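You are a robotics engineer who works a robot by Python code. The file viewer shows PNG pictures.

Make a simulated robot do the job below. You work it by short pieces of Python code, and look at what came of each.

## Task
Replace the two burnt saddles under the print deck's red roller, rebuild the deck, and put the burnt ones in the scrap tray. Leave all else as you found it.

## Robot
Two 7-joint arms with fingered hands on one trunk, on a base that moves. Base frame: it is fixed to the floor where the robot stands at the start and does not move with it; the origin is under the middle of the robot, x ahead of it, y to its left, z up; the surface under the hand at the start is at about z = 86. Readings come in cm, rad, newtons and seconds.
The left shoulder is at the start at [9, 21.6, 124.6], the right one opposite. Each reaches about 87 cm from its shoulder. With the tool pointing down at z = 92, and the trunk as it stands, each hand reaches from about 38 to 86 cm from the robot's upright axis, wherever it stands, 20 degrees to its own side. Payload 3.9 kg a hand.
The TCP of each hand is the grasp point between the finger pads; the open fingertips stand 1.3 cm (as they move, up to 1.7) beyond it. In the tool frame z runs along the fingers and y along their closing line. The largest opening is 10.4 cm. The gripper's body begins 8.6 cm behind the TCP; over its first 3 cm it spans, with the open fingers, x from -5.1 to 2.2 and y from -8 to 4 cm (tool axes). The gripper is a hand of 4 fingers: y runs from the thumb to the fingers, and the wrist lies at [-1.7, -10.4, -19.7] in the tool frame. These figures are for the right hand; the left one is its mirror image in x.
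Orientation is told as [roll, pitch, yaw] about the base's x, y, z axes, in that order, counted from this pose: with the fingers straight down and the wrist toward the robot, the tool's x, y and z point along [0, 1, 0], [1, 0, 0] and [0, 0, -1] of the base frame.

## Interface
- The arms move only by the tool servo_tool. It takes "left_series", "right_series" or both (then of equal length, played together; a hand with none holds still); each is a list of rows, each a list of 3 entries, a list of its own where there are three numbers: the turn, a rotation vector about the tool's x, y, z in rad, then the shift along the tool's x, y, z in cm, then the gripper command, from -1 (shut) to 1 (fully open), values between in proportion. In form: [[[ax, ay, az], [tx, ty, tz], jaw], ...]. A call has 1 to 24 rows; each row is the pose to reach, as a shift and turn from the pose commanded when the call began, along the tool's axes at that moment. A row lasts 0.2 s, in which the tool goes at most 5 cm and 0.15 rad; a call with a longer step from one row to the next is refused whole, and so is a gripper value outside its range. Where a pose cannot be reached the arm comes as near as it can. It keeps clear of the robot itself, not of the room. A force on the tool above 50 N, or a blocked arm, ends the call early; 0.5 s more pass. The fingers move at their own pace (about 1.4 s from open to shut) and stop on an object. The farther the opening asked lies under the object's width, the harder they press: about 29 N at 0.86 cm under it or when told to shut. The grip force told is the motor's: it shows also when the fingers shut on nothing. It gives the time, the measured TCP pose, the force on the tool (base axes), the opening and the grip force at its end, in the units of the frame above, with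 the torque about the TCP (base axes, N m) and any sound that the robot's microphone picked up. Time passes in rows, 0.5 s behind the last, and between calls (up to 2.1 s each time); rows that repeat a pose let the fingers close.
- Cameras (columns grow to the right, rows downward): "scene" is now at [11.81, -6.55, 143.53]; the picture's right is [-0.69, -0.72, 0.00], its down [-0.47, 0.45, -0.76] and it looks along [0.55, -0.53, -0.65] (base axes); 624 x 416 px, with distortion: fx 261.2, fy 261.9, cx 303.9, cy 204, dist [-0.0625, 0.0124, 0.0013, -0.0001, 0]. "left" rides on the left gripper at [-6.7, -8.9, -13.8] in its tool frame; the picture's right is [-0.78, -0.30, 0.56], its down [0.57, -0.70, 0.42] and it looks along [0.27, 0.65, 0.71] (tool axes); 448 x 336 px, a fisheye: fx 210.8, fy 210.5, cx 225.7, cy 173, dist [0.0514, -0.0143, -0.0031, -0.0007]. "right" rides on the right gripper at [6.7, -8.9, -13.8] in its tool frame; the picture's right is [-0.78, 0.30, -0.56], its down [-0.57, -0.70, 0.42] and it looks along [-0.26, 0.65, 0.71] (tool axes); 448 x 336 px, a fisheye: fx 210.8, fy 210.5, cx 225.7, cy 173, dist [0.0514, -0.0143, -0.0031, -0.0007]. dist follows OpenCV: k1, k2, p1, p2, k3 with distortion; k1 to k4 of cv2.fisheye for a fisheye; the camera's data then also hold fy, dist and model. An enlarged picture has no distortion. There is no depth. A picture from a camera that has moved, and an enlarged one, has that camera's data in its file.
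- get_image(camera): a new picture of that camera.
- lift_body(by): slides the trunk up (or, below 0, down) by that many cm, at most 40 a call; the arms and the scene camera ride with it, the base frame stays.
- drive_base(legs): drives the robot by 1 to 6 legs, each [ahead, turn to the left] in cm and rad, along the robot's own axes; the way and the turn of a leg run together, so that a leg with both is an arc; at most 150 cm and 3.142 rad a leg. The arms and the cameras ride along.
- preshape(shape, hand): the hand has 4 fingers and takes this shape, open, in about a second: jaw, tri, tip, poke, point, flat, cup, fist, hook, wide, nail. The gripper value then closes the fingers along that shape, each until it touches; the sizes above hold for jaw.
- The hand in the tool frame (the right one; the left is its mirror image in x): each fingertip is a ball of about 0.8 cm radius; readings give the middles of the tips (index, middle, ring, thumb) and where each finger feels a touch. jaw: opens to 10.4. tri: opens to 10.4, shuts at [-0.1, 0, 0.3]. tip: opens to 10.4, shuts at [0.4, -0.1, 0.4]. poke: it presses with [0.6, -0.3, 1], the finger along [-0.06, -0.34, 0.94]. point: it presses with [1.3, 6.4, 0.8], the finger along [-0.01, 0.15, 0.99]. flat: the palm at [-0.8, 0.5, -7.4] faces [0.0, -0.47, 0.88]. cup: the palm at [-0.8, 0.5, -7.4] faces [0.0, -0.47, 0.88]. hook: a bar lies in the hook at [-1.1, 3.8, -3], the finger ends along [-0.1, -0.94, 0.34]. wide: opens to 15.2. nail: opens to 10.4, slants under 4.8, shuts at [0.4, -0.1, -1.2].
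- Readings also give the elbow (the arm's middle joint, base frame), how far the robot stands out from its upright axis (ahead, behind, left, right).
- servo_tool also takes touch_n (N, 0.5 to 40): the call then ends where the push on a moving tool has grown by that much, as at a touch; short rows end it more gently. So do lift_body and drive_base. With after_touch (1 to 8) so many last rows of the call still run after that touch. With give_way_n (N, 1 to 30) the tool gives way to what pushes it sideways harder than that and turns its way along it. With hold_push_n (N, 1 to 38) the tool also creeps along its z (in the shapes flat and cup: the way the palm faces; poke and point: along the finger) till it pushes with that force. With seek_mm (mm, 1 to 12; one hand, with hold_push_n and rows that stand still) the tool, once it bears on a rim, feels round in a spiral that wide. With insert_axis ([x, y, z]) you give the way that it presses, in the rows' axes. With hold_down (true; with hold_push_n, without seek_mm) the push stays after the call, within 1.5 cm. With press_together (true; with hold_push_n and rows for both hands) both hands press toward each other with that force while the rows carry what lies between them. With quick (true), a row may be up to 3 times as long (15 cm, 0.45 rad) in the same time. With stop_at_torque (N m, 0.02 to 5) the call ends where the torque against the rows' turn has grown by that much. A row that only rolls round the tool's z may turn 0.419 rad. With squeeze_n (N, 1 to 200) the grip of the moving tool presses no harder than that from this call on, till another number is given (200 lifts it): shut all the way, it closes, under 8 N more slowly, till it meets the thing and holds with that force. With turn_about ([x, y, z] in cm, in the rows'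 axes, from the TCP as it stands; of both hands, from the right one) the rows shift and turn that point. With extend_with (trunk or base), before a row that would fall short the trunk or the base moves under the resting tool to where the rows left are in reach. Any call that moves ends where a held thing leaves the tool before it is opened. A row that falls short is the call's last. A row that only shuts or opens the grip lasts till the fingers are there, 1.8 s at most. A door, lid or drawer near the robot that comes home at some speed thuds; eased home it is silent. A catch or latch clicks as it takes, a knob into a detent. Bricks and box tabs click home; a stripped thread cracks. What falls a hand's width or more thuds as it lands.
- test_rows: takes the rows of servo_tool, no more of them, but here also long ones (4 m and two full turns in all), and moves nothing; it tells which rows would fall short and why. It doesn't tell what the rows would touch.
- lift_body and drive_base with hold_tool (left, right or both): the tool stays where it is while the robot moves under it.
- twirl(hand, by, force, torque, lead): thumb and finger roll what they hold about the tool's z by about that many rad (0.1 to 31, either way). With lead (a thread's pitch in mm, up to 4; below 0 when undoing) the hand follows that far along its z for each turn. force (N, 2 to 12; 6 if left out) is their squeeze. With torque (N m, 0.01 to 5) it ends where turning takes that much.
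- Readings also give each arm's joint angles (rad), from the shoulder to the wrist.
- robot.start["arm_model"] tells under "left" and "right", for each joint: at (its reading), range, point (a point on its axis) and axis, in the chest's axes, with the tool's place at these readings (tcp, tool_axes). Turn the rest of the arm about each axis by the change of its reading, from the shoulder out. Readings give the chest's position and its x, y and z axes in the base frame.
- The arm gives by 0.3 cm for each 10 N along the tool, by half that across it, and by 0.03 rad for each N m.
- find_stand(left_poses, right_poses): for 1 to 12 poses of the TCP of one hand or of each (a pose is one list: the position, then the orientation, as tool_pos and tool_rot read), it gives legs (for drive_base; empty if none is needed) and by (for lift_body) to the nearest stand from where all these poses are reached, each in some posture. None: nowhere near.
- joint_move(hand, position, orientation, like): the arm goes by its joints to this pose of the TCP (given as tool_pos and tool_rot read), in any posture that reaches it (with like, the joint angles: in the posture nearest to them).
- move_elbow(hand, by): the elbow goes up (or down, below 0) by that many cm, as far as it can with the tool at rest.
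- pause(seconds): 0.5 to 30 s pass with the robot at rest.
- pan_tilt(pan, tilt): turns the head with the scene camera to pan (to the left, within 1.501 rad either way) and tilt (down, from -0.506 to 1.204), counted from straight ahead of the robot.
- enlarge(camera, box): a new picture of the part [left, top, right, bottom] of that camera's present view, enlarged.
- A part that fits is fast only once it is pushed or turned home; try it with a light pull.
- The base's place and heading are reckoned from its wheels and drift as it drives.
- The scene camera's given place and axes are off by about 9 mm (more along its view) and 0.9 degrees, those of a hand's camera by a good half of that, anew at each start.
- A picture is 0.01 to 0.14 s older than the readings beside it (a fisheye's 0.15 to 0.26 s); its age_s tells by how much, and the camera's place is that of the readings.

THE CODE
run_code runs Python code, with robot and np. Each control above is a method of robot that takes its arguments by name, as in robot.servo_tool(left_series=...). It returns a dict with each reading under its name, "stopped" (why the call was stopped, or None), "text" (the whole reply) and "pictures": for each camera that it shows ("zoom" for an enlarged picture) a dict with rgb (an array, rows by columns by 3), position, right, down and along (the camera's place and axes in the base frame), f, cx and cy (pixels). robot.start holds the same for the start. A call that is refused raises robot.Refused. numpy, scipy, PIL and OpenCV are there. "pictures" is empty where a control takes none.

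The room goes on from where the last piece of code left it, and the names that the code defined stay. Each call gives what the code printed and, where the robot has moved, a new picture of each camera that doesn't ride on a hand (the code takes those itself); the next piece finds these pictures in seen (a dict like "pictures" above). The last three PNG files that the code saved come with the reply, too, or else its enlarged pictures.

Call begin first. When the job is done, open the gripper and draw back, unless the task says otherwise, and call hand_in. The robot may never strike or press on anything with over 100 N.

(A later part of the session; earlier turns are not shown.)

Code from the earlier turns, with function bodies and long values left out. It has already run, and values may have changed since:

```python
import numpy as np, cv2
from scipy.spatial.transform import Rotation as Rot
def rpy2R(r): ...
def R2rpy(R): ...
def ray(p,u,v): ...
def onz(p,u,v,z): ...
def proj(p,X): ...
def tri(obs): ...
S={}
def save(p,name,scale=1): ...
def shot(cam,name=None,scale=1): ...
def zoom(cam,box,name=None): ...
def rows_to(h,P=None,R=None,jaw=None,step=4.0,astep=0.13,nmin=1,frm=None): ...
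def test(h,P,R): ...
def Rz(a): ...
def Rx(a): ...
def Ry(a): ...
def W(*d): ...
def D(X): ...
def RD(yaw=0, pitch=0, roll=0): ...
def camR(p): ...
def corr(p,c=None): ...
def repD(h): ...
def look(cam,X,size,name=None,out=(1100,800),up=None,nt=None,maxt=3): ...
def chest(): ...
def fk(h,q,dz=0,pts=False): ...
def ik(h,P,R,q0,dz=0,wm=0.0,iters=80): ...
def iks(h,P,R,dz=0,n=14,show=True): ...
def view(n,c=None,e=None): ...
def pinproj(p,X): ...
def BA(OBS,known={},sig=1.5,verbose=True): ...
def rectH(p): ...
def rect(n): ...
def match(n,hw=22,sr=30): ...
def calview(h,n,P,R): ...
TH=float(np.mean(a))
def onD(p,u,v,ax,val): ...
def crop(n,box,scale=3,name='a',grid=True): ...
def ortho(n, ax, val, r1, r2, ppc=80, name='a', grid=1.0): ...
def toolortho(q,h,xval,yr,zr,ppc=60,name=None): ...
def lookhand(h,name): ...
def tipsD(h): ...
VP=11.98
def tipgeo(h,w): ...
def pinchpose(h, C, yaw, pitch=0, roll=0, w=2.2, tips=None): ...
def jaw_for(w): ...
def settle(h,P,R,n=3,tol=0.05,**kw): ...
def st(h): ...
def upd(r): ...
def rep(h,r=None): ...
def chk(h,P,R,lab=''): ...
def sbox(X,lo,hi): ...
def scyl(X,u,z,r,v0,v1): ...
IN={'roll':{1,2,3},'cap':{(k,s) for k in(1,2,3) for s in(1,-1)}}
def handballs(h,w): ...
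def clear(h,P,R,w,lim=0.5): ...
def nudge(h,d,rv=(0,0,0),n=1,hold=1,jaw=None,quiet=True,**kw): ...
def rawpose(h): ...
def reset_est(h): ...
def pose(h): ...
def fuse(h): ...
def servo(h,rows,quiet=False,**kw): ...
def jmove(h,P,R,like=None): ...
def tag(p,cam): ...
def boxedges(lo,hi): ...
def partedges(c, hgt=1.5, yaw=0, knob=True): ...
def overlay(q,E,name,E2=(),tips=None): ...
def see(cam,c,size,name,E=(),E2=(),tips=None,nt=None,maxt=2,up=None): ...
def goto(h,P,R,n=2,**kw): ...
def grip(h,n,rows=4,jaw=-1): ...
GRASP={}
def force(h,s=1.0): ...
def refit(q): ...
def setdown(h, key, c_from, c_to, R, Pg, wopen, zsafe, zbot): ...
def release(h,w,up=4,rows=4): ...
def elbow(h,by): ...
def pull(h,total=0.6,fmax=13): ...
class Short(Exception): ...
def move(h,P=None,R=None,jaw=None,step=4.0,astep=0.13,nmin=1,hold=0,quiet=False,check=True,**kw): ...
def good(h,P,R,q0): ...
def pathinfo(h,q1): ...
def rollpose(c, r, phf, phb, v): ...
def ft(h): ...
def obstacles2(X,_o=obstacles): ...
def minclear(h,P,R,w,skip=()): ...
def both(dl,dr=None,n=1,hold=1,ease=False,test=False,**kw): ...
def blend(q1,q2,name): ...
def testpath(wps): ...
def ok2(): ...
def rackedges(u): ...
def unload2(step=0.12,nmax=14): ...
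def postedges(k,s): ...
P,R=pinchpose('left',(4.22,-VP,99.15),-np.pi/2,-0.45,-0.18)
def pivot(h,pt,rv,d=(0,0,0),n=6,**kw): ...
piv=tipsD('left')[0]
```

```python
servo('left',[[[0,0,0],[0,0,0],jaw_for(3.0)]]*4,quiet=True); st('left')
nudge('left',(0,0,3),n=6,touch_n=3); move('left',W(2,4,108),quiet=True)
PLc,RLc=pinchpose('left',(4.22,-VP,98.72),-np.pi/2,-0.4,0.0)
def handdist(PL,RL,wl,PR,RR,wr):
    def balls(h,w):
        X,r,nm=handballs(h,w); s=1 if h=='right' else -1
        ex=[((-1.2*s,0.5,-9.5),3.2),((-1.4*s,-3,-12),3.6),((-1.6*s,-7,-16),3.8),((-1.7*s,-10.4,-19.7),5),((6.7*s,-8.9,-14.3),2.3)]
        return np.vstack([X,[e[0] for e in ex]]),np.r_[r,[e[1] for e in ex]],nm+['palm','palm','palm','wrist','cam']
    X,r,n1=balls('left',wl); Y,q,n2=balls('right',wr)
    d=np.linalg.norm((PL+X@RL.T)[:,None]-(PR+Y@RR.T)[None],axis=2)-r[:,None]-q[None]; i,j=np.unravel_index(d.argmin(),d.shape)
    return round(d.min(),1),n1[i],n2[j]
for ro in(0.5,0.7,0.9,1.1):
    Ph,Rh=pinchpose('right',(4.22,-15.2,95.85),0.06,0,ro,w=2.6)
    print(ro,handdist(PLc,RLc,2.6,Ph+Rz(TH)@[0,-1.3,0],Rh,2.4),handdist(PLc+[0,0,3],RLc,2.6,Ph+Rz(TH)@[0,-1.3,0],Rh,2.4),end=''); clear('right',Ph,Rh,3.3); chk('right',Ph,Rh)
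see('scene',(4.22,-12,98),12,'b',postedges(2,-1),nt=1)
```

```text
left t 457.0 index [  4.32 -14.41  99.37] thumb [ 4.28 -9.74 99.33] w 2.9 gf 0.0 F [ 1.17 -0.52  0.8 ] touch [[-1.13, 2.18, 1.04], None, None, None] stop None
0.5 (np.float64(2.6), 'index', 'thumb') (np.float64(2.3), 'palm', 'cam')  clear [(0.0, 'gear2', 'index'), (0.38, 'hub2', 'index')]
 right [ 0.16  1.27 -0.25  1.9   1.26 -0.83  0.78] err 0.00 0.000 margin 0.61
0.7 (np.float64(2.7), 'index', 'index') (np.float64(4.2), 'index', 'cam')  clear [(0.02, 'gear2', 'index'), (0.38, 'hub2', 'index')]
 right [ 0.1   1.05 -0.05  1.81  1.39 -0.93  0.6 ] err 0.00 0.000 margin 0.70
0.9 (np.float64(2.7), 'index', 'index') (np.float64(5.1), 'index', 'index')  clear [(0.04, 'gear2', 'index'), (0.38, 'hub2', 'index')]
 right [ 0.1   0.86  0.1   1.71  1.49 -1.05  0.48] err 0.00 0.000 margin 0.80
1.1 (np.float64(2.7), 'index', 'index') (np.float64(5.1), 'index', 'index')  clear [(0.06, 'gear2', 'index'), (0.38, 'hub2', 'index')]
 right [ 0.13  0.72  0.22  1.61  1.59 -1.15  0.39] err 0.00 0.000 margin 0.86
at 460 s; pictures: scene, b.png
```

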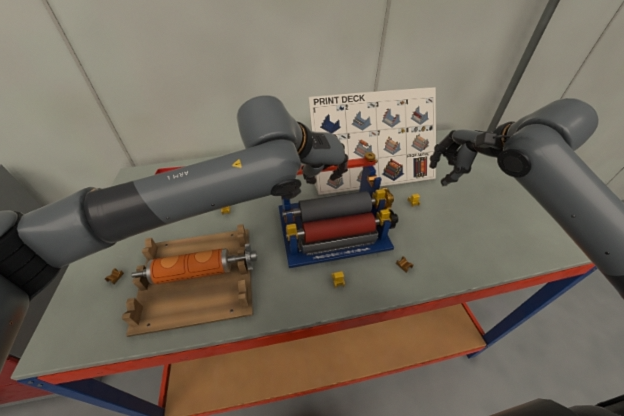

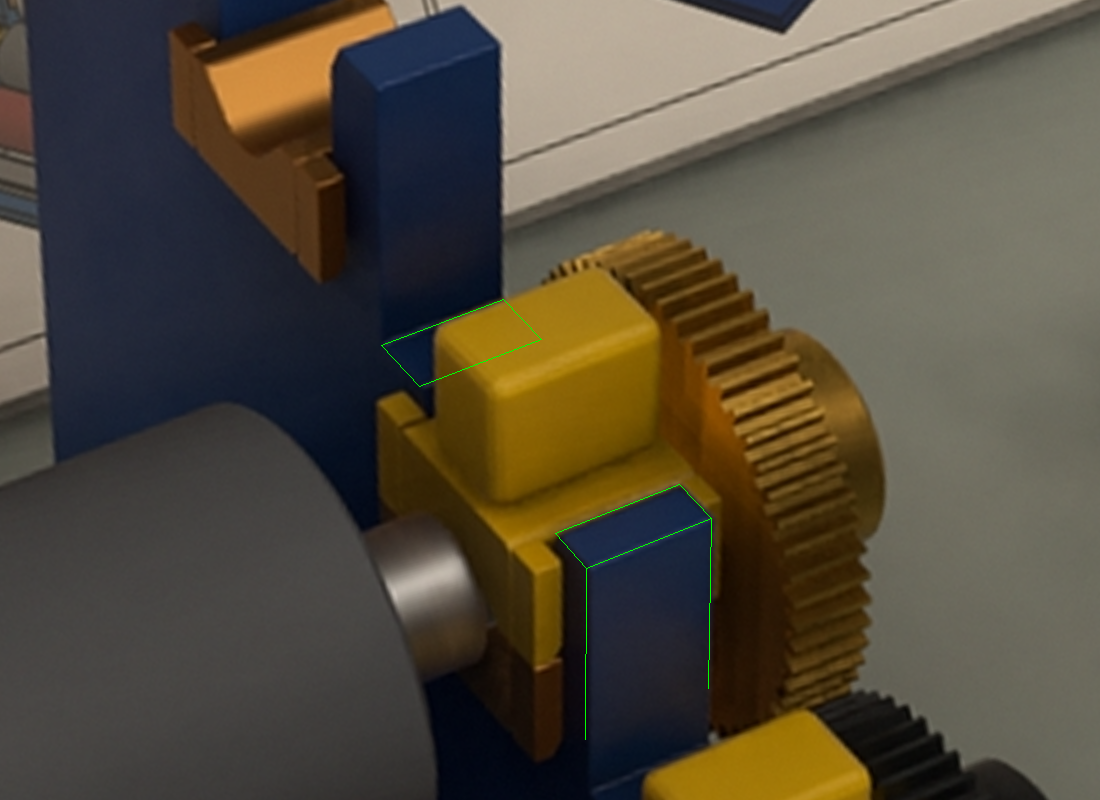

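```python
Ph,Rh=pinchpose('right',(4.22,-15.2,95.9),0.06,0,0.7,w=2.6)
move('right',Ph+Rz(TH)@[0,-5,6],Rh,quiet=True,jaw=jaw_for(3.4)); goto('right',Ph+Rz(TH)@[0,-2.5,1],Rh); goto('right',Ph+Rz(TH)@[0,-1.2,0],Rh); repD('right')
move('right',Ph+Rz(TH)@[0,0.4,0],Rh,step=0.1,touch_n=1.8); st('right')
see('right',(4.22,-14.5,96.5),10,'a',postedges(2,-1),tips='right')
see('scene',(4.22,-14,96.5),12,'b',postedges(2,-1),tips='right',nt=1)
```

```text
right D [  4.16 -16.94  95.89] joints [0.112, 0.883, 0.08, 1.787, 1.29, -1.101, 0.531] elbow [-41.56 -27.81 104.17]
right t 467.3 D [  4.13 -16.01  95.91] F [-0.37  0.21  0.1 ] w 3.37 gf 0.0 touch None stop stopped in row 14 (right hand): the force on the tool changed by as much as was asked; the commanded pose now lies on the row's line, as far along as the tool got
right t 467.3 index [  6.61 -15.35  96.1 ] thumb [  1.58 -15.41  95.87] w 3.37 gf 0.0 F [-0.37  0.21  0.1 ] touch None stop stopped in row 14 (right hand): the force on the tool changed by as much as was asked; the commanded pose now lies on the row's line, as far along as the tool got
at 467 s; pictures: scene, a.png, b.png
```

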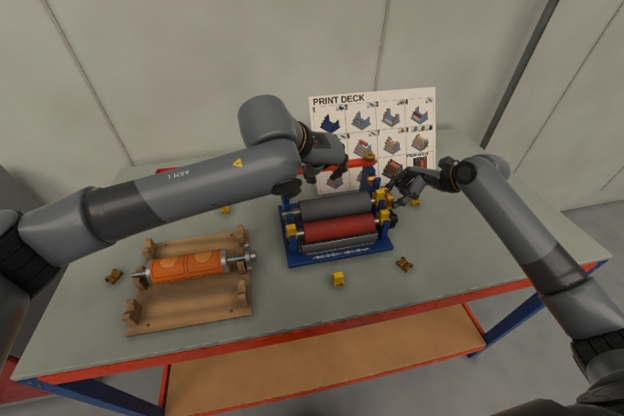

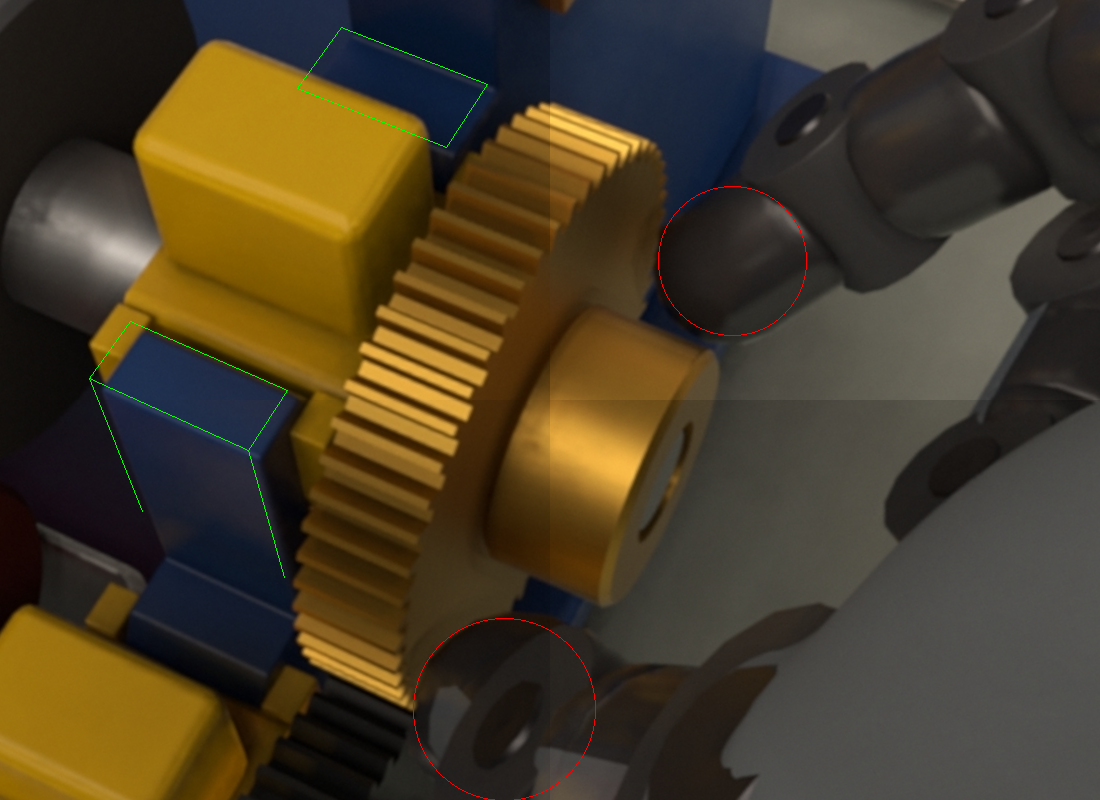

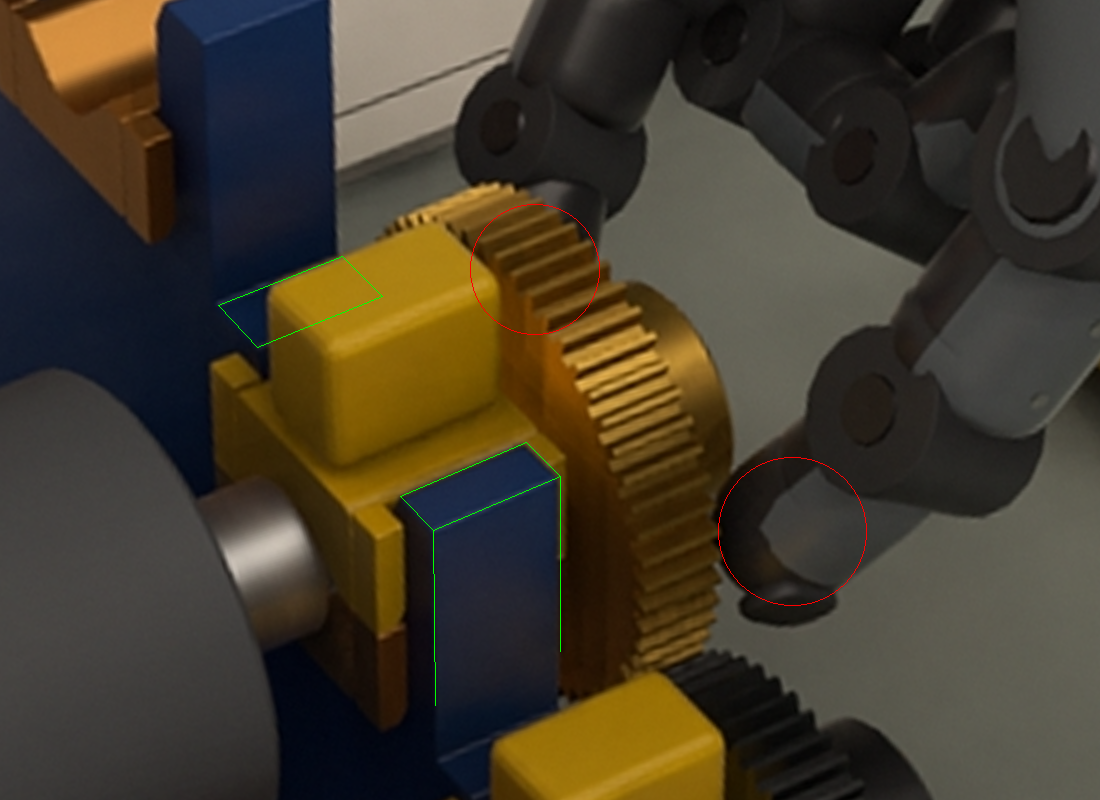

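```python
nudge('right',(0.08,0.17,-0.05),hold=3); st('right')
grip('right',12); PH0=pose('right'); 
for i in range(6):
    r=nudge('right',(0,-0.12,0),hold=3); print(D(rawpose('right')[0]),ft('right')[0],S['right_grip_width'],S['right_grip_force'])
    if ft('right')[0][1]>11 or S['right_grip_width']<1.6: break
st('right')
see('right',(4.22,-14.5,96.5),10,'a',postedges(2,-1),tips='right')
see('scene',(4.22,-14,96.5),12,'b',postedges(2,-1),tips='right',nt=1)
```

```text
right t 468.1 index [  6.67 -15.25  96.06] thumb [  1.63 -15.31  95.83] w 3.37 gf 0.0 F [ 0.68 -1.79  0.1 ] touch [[1.3, 2.46, 1.3], None, None, None] stop None
right t 469.8 index [  5.92 -15.23  95.93] thumb [  2.28 -15.49  95.77] w 2.05 gf 12.3 F [ 1.44 -2.31  0.  ] touch [[0.91, 1.28, 0.73], None, None, [0.15, -1.39, 0.2]] stop None
[  4.34 -15.86  95.77] [ 1.2  -1.03  0.2 ] 2.05 12.1
[  4.32 -15.87  95.75] [1.45 0.38 0.6 ] 2.05 11.9
[  4.31 -15.88  95.75] [1.9  1.02 0.3 ] 2.05 12.0
[  4.28 -15.93  95.79] [3.45 3.39 0.3 ] 2.02 12.2
[  4.26 -15.97  95.81] [1.44 3.58 0.5 ] 1.86 12.2
[  4.21 -15.92  95.71] [1.44 5.14 0.4 ] 1.88 11.9
right t 475.3 index [  6.03 -15.53  95.83] thumb [  2.38 -15.84  95.7 ] w 1.88 gf 11.9 F [1.44 5.14 0.4 ] touch [[0.81, 1.18, 0.5], None, None, [0.09, -1.31, 0.24]] stop None
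at 475 s; pictures: scene, a.png, b.png
```

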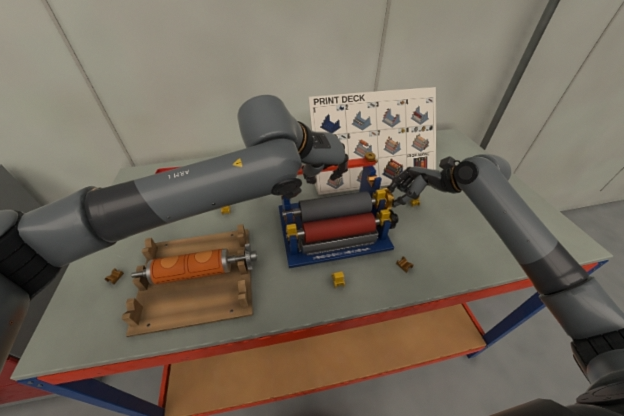

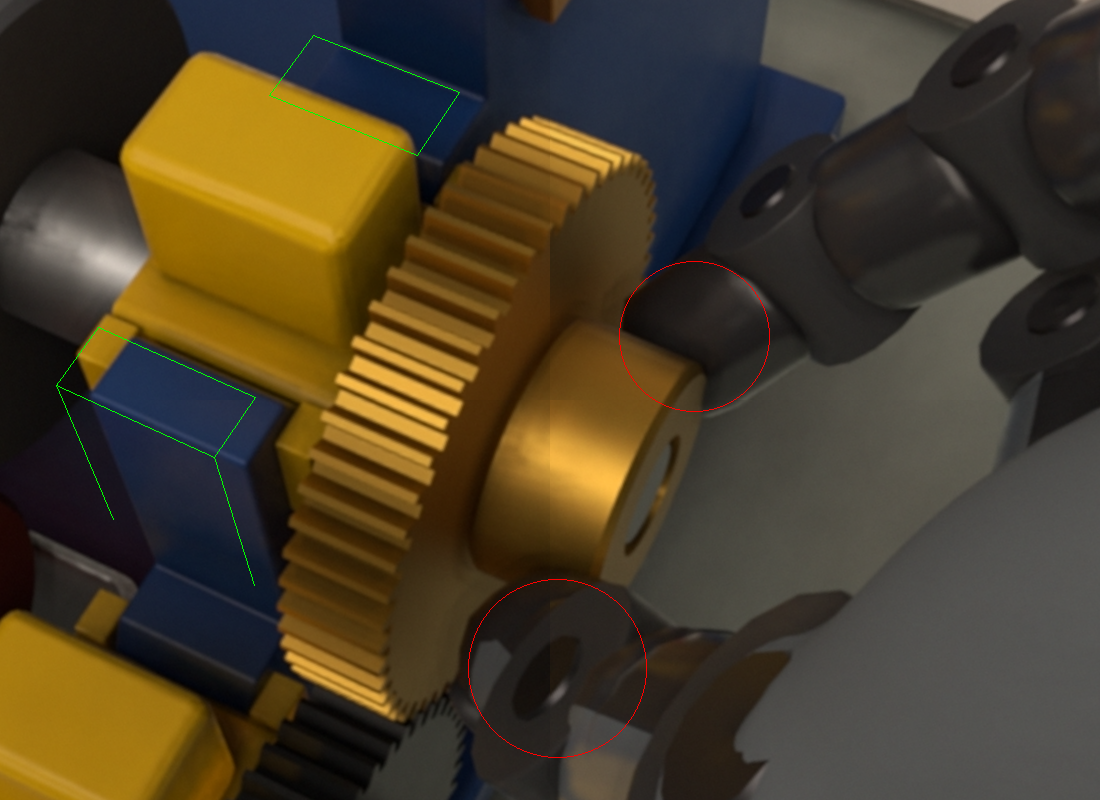

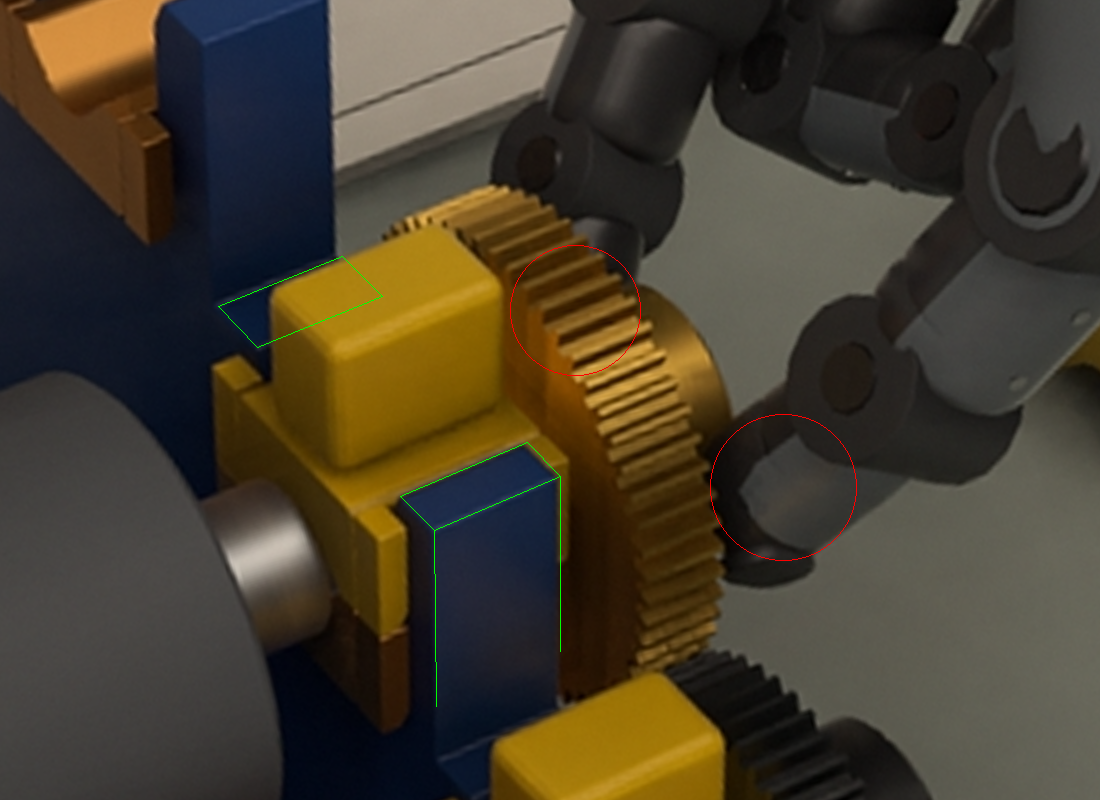

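```python
grip('right',17,rows=3)
for i in range(8):
    r=nudge('right',(0,-0.1,0),hold=3); print(D(rawpose('right')[0]),ft('right')[0],S['right_grip_width'],S['right_grip_force'],S.get('right_touch'))
    if ft('right')[0][1]>12 or S['right_grip_width']<1.55 or 'pop' in r['text'] or ft('right')[0][1]<2.5: break
reset_est('right'); st('right')
see('right',(4.22,-14.5,96.5),10,'a',postedges(2,-1),tips='right')
see('scene',(4.22,-14,96.5),12,'b',postedges(2,-1),tips='right',nt=1)
```

```text
right t 476.0 index [  6.02 -15.5   95.75] thumb [  2.4  -15.8   95.77] w 1.9 gf 16.6 F [1.63 5.6  1.5 ] touch [[0.67, 1.17, 0.53], None, None, [0.12, -1.34, 0.17]] stop None
[  4.23 -16.06  95.75] [1.05 7.   0.1 ] 1.89 17.0 [[0.7, 1.07, 0.44], None, None, [0.1, -1.35, 0.24]]
[  4.22 -16.06  95.74] [2.16 5.95 0.9 ] 1.89 16.6 [[0.66, 1.14, 0.41], None, None, [0.11, -1.38, 0.15]]
[  4.21 -16.09  95.74] [1.73 7.59 0.7 ] 1.89 17.6 [[0.66, 1.22, 0.48], None, None, [0.13, -1.32, 0.18]]
   !! heard: pop
[  4.35 -16.67  95.75] [2.64 2.56 0.2 ] 1.85 17.3 [[0.69, 1.24, 0.57], None, None, [-0.05, -1.34, 0.21]]
right t 479.6 index [  6.11 -15.97  95.72] thumb [  2.6  -16.43  95.68] w 1.85 gf 17.3 F [2.64 2.56 0.2 ] touch [[0.69, 1.24, 0.57], None, None, [-0.05, -1.34, 0.21]] stop None
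at 480 s; pictures: scene, a.png, b.png
```

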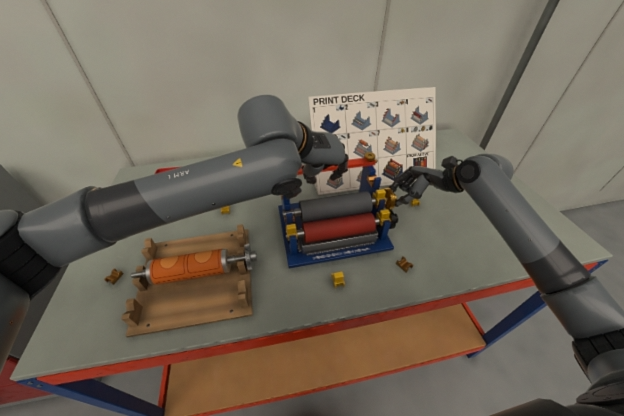

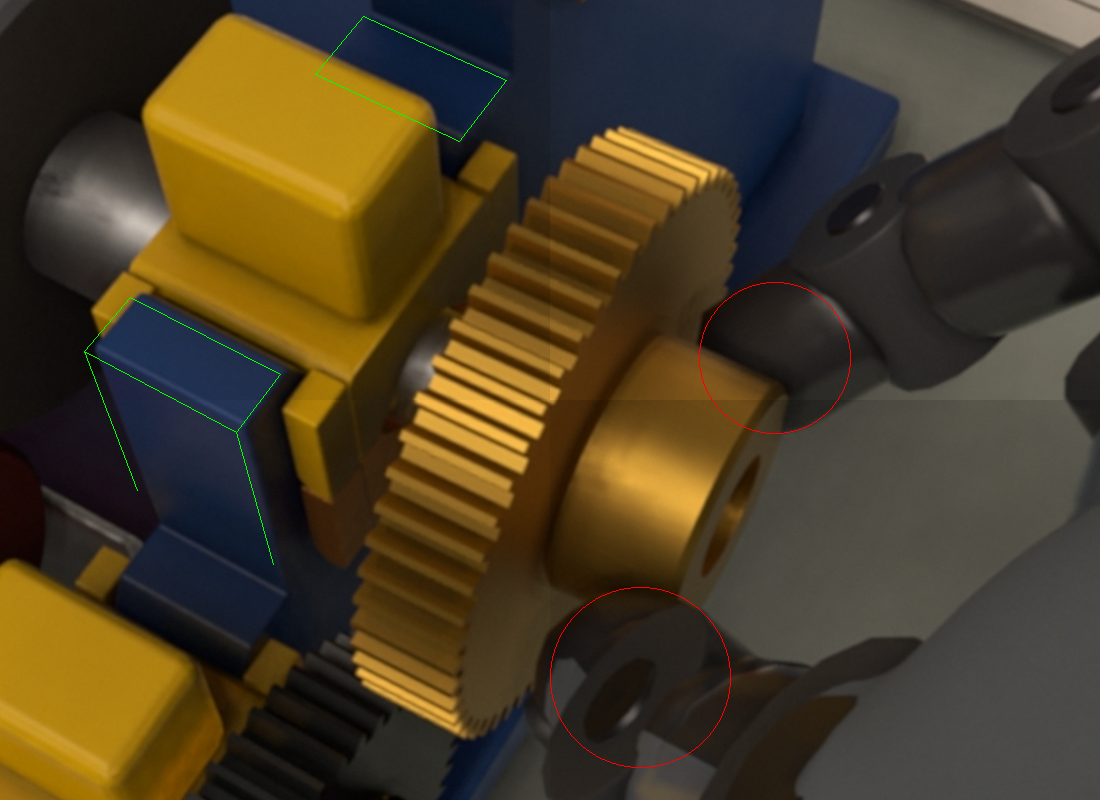

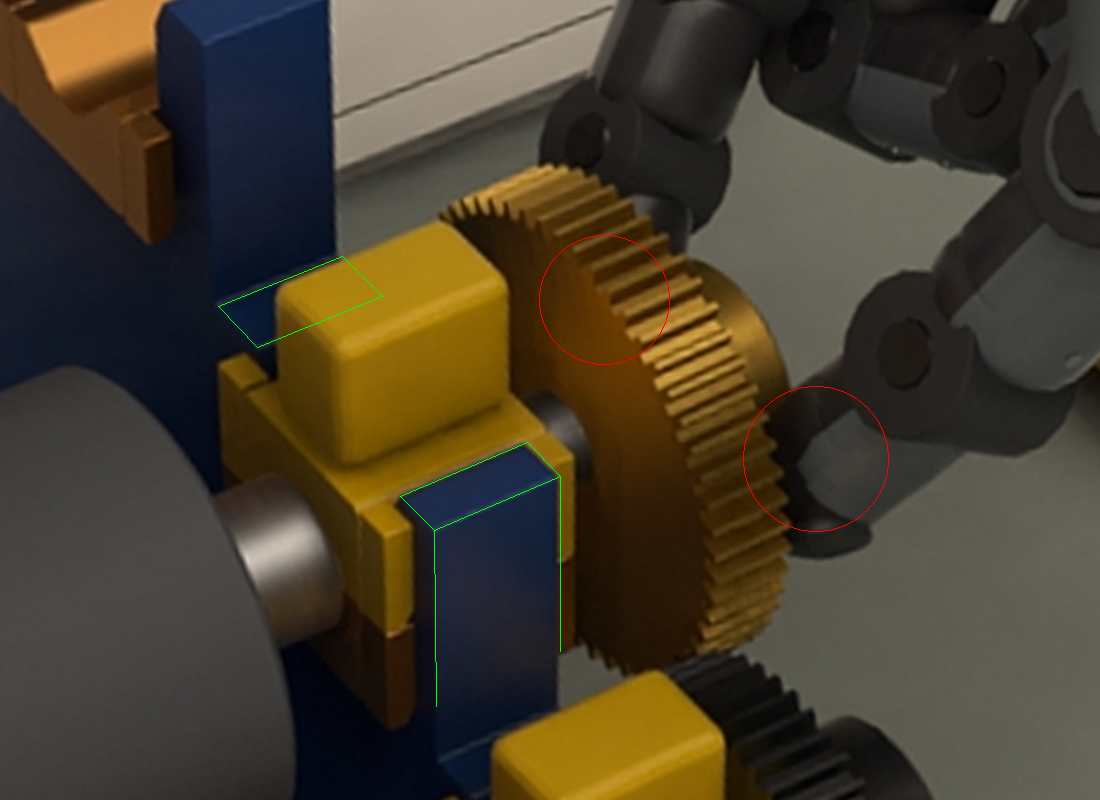

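```python
grip('right',12,rows=2)
nudge('right',(0.12,0,0.03),hold=3); print(D(rawpose('right')[0]),ft('right')[0])
for i in range(4):
    r=nudge('right',(0,-0.1,0),hold=3); print(D(rawpose('right')[0]),ft('right')[0],S['right_grip_width'],S['right_grip_force'])
reset_est('right')
def circ(u,z,r,v,n=36): 
    c=[np.array([u+r*np.cos(a),v,z+r*np.sin(a)]) for a in np.linspace(0,2*np.pi,n+1)]; return list(zip(c[:-1],c[1:]))
see('scene',(4.22,-14,96.5),12,'b',postedges(2,-1)+circ(4.22,95.93,2.85,-14.8),circ(4.22,95.93,2.85,-13.5),nt=1)
```

```text
right t 480.3 index [  6.1  -15.98  95.71] thumb [  2.4  -16.4   95.64] w 1.92 gf 12.4 F [2.54 2.12 1.3 ] touch [[0.66, 1.18, 0.54], None, None, [-0.05, -1.27, 0.17]] stop None
[  4.21 -16.82  95.83] [ 0.78 -0.21  1.4 ]
[  4.21 -16.9   95.8 ] [ 0.64  1.1  -0.3 ] 1.94 5.8
[  4.37 -17.04  95.8 ] [0.07 0.12 1.  ] 1.94 5.4
[  4.29 -17.16  95.77] [-0.2   0.36 -0.1 ] 1.94 5.5
[  4.17 -17.12  95.74] [0.62 0.78 0.6 ] 1.94 5.0
at 485 s; pictures: scene, b.png
```

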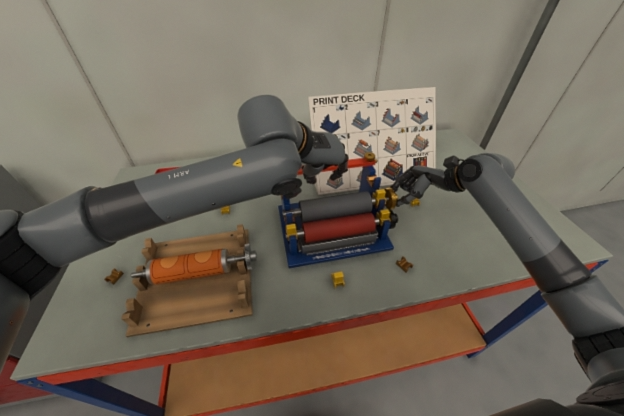

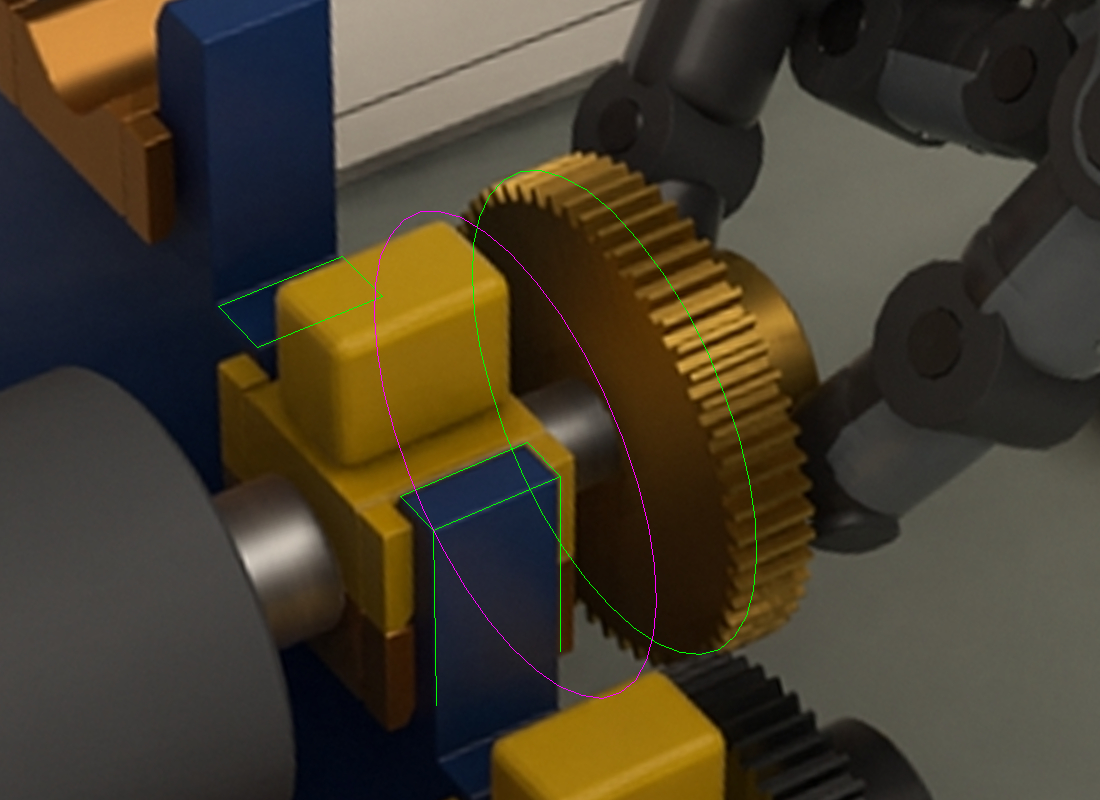

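```python
for i in range(3):
    r=nudge('right',(0,-0.1,0),hold=2); print(D(rawpose('right')[0]),ft('right')[0],S['right_grip_width'],S['right_grip_force'])
P,R=pinchpose('left',(4.22,-VP-0.1,98.8),-np.pi/2,-0.4,0.0)
move('left',P+[0,0,7],R,quiet=True,jaw=jaw_for(2.55)); goto('left',P+[0,0,3],R); goto('left',P+[0,0,1.6],R); st('left')
see('left',(4.22,-12,99.2),9,'a',postedges(2,-1)+circ(4.22,95.93,2.85,-14.8),tips='left')
see('right',(4.22,-13,98.5),10,'b',postedges(2,-1)+circ(4.22,95.93,2.85,-14.8),tips='left')
```

```text
[  4.2  -17.3   95.93] [-0.04  0.92  0.7 ] 1.84 5.7
[  4.2  -17.3   95.93] [0.17 2.11 0.3 ] 1.84 5.0
[  4.29 -17.38  95.85] [-0.33  0.84  0.6 ] 1.85 5.8
left t 491.5 index [  4.15 -14.14 100.36] thumb [  4.23  -9.81 100.46] w 2.62 gf 0.1 F [0.38 0.51 0.4 ] touch None stop None
at 492 s; pictures: scene, a.png, b.png
```

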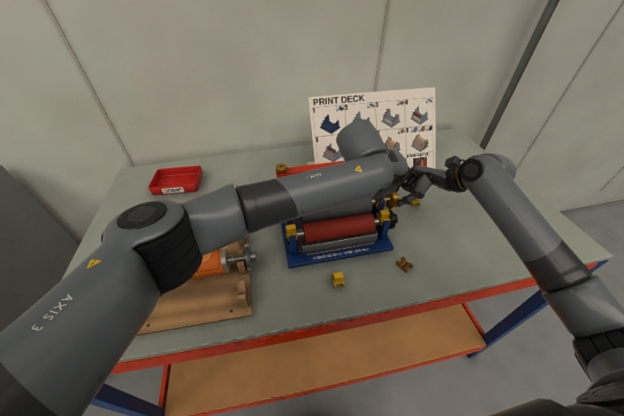

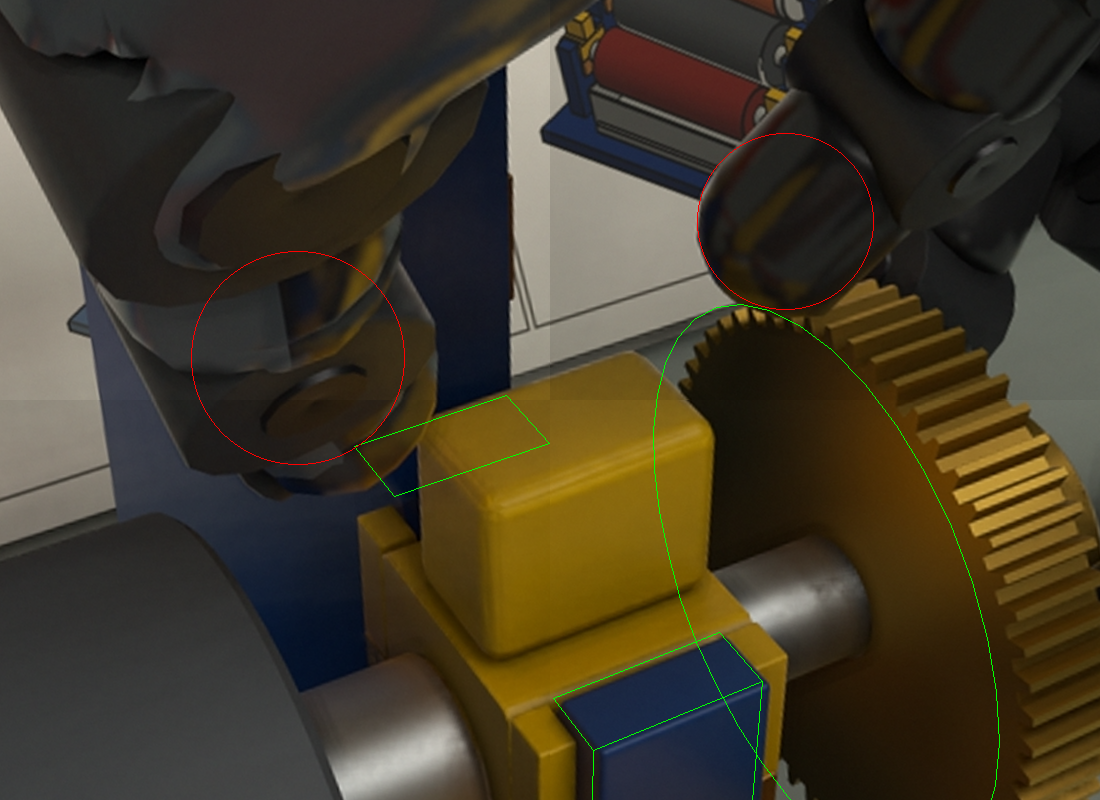

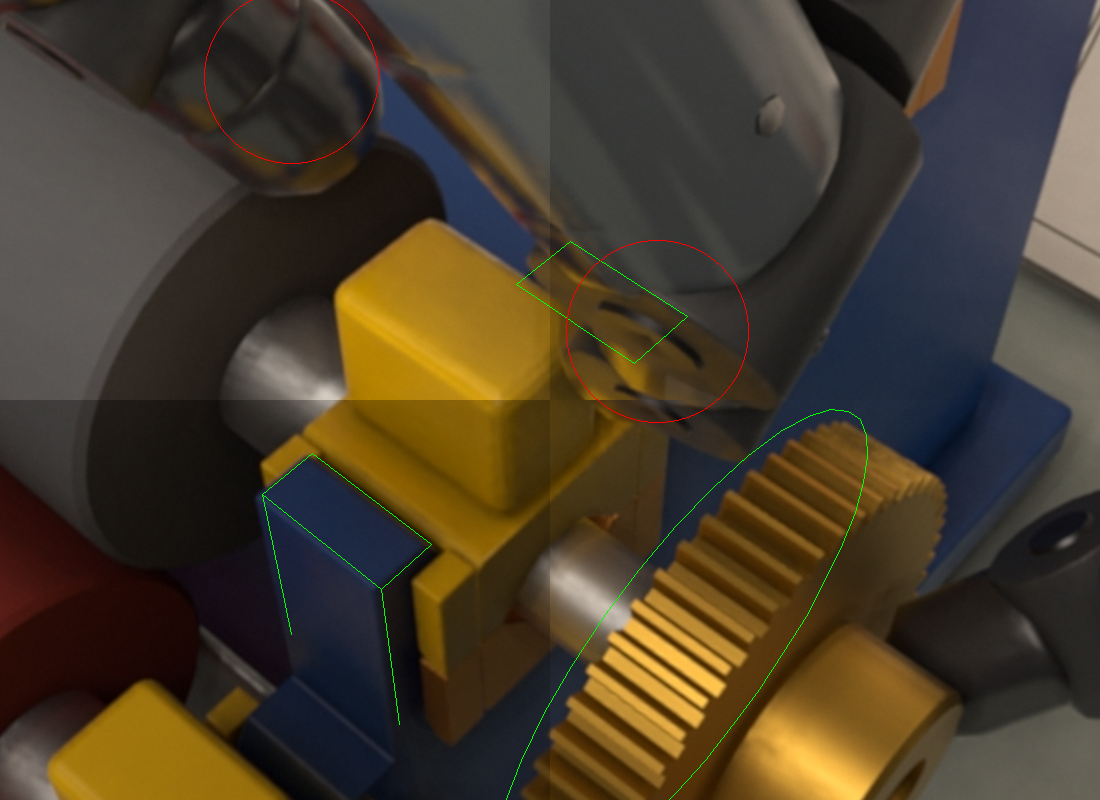

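```python
P=P+Rz(TH)@[0.08,0,0]
move('left',P+[0,0,-0.1],R,step=0.15,touch_n=2.0,hold=1); st('left'); print(D(pose('left')[0])-D(P))
grip('left',9); GRASP[(2,-1)]=dict(pose=pose('left'),tips=S['left_fingertips'])
for i in range(4):
    nudge('left',(0,0,0.15),hold=2); st('left')
see('left',(4.22,-12,99.2),9,'a',postedges(2,-1),tips='left')
see('right',(4.22,-13,98.5),10,'b',postedges(2,-1),tips='left',nt=1)
```

```text
left t 494.5 D [  4.54 -12.    99.18] F [-0.24 -0.27  1.9 ] w 2.61 gf 0.0 touch [[-1.25, 2.69, 0.54], None, None, None] stop None
left t 494.5 index [  4.33 -13.94  98.66] thumb [ 4.26 -9.98 98.7 ] w 2.61 gf 0.0 F [-0.24 -0.27  1.9 ] touch [[-1.25, 2.69, 0.54], None, None, None] stop None
[-0.   -0.01 -0.08]
left t 495.8 index [  4.26 -13.67  98.71] thumb [  4.36 -10.3   98.72] w 1.96 gf 3.7 F [-0.93  0.79 -1.2 ] touch [[-0.66, 0.99, 0.43], None, None, [-0.04, -1.19, 0.37]] stop None
left t 497.1 index [  4.26 -13.66  98.86] thumb [  4.36 -10.3   98.87] w 1.95 gf 4.1 F [ 0.2  -0.36 -0.6 ] touch [[-0.74, 1.02, 0.45], None, None, [-0.09, -1.17, 0.25]] stop None
left t 497.7 index [  4.26 -13.66  99.02] thumb [  4.43 -10.18  99.02] w 1.95 gf 4.1 F [ 0.38  0.51 -0.5 ] touch [[-0.77, 0.95, 0.45], None, None, [-0.04, -1.2, 0.29]] stop None
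left t 498.6 index [  4.25 -13.66  99.18] thumb [  4.28 -10.26  99.17] w 1.95 gf 4.1 F [0.47 0.95 0.  ] touch [[-0.74, 0.98, 0.45], None, None, [-0.09, -1.19, 0.27]] stop None
left t 499.3 index [  4.25 -13.65  99.3 ] thumb [  4.28 -10.26  99.29] w 1.95 gf 4.3 F [0.67 1.   0.6 ] touch [[-0.63, 0.95, 0.4], None, None, [-0.24, -1.17, 0.29]] stop None
at 499 s; pictures: scene, a.png, b.png
```

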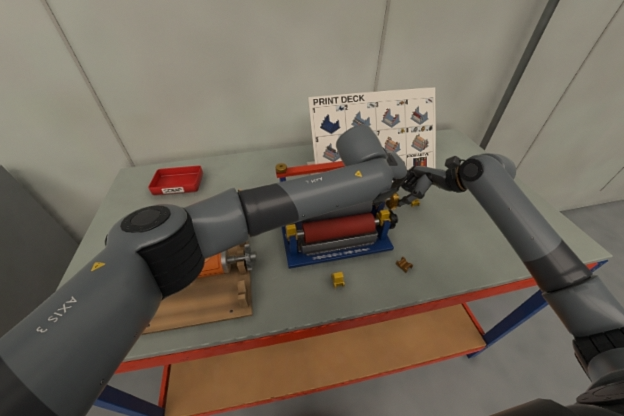

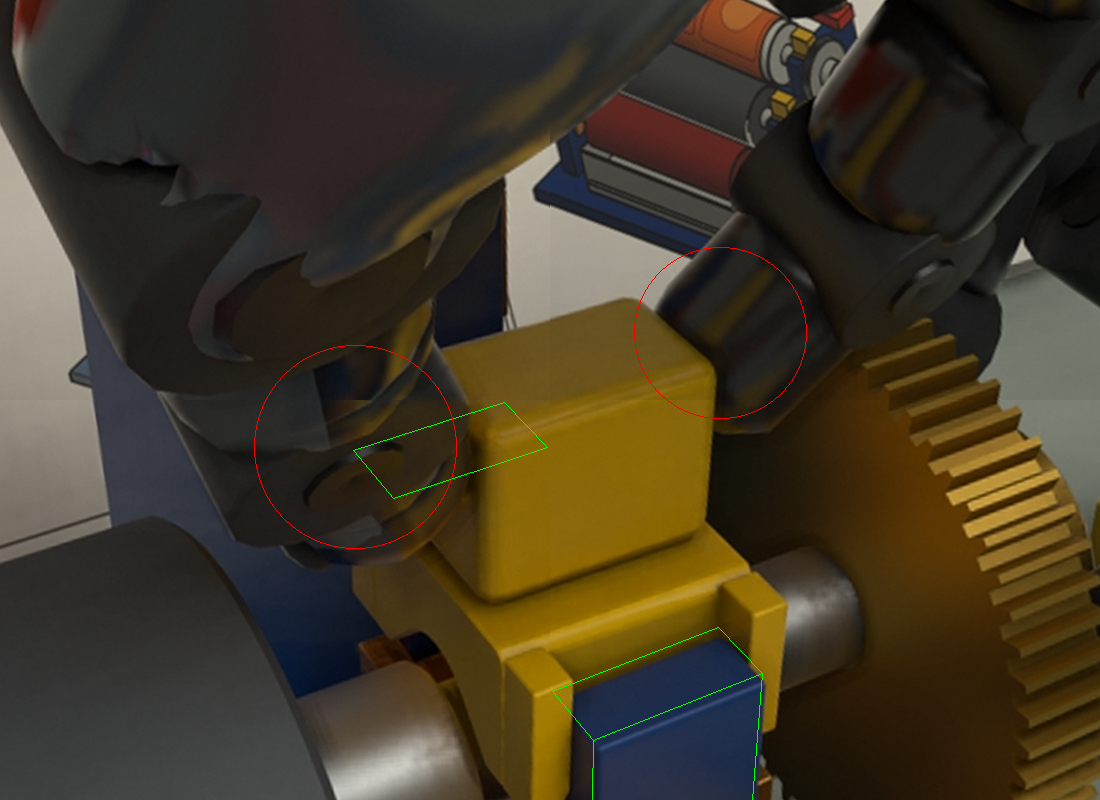

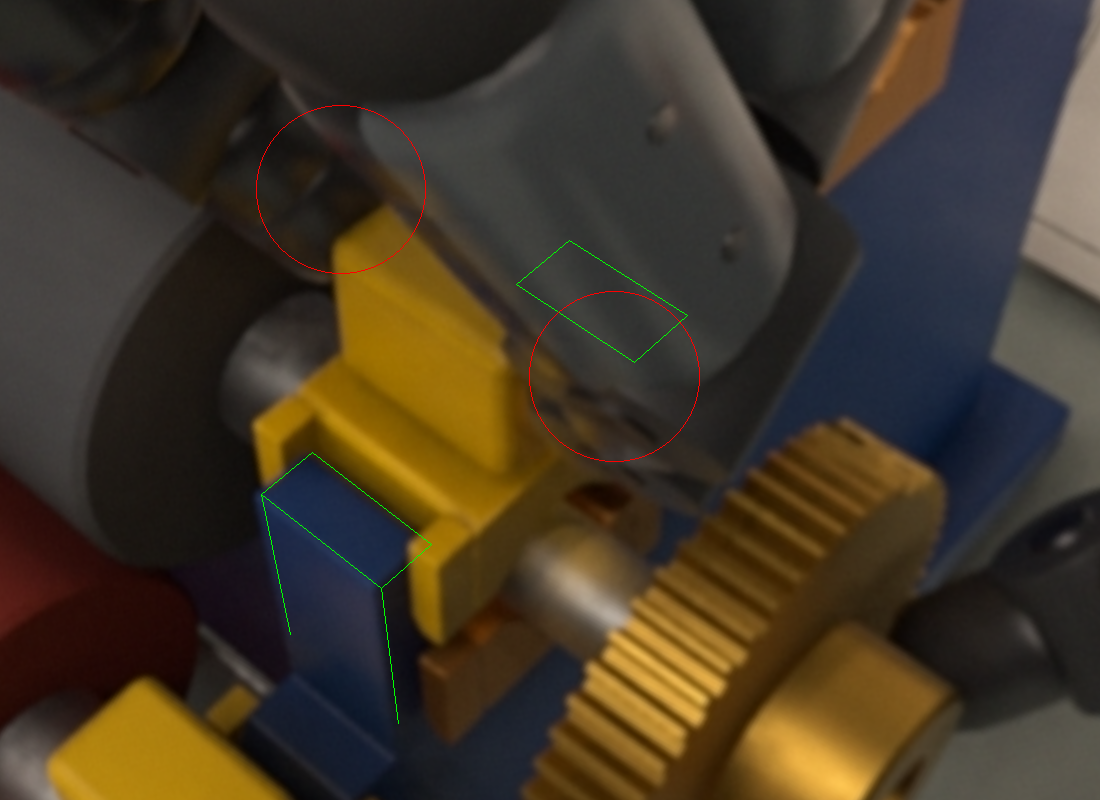

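```python
nudge('left',(0,0,1.6),n=8,touch_n=3); st('left'); nudge('left',(0,0,3),n=5)
IN['cap'].discard((2,-1))
grip('right',12,rows=2)
for i in range(14):
    F=ft('right')[0]
    r=nudge('right',(np.clip(F[0],-2,2)*0.02,0.2 if i<5 else 0.12,np.clip(F[2],-2,2)*0.02),hold=3); print(D(rawpose('right')[0]),ft('right')[0],S['right_grip_width'],S['right_grip_force'])
    if ft('right')[0][1]<-10 or 'click' in r['text']: break
reset_est('right')
see('scene',(4.22,-14,96.5),12,'b',postedges(2,-1),circ(4.22,95.93,2.85,-13.5),nt=1)
see('right',(4.22,-14.5,96.5),10,'a',postedges(2,-1))
```

```text
left t 501.3 index [  4.25 -13.65 100.91] thumb [  4.28 -10.26 100.9 ] w 1.95 gf 4.0 F [-0.22  0.46  0.2 ] touch [[-0.64, 1.06, 0.44], None, None, [-0.22, -1.2, 0.29]] stop None
right t 503.2 index [  5.9  -16.61  95.87] thumb [  2.23 -17.1   95.84] w 2.0 gf 4.9 F [-0.36 -0.61 -0.4 ] touch [[0.66, 1.2, 0.48], None, None, [0.07, -1.39, 0.17]] stop None
[  4.18 -17.33  95.83] [ 0.88 -0.6  -0.1 ] 2.0 5.7
[  4.24 -17.12  95.75] [ 0.32 -0.02  0.1 ] 2.0 5.6
[  4.31 -17.03  95.86] [ 1.38 -1.71  0.5 ] 2.0 5.2
[  4.34 -16.66  95.75] [ 0.33 -0.84 -0.3 ] 2.0 5.4
[  4.31 -16.59  95.83] [ 0.96 -1.3   0.2 ] 2.0 5.8
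[  4.25 -16.47  95.78] [-0.15 -1.38  0.2 ] 2.0 6.0
[  4.23 -16.23  95.8 ] [ 0.92  0.04 -0.1 ] 2.0 5.6
[  4.17 -16.21  95.94] [ 1.15 -0.42 -0.7 ] 2.0 5.5
[  4.2  -16.18  95.9 ] [ 0.02 -1.65  0.5 ] 2.0 5.4
[  4.27 -15.8   95.81] [ 0.37 -0.21  0.5 ] 1.95 5.9
   !! heard: snap
[  4.3  -15.82  95.78] [-0.36 -2.58  1.2 ] 1.99 11.9
[  4.29 -15.81  95.79] [ 0.09 -5.46  0.2 ] 1.95 12.3
[  4.29 -15.8   95.8 ] [-0.89 -6.44 -1.  ] 1.95 12.2
[  4.3  -15.77  95.8 ] [-0.67 -8.45 -0.8 ] 1.94 12.2
at 517 s; pictures: scene, b.png, a.png
```

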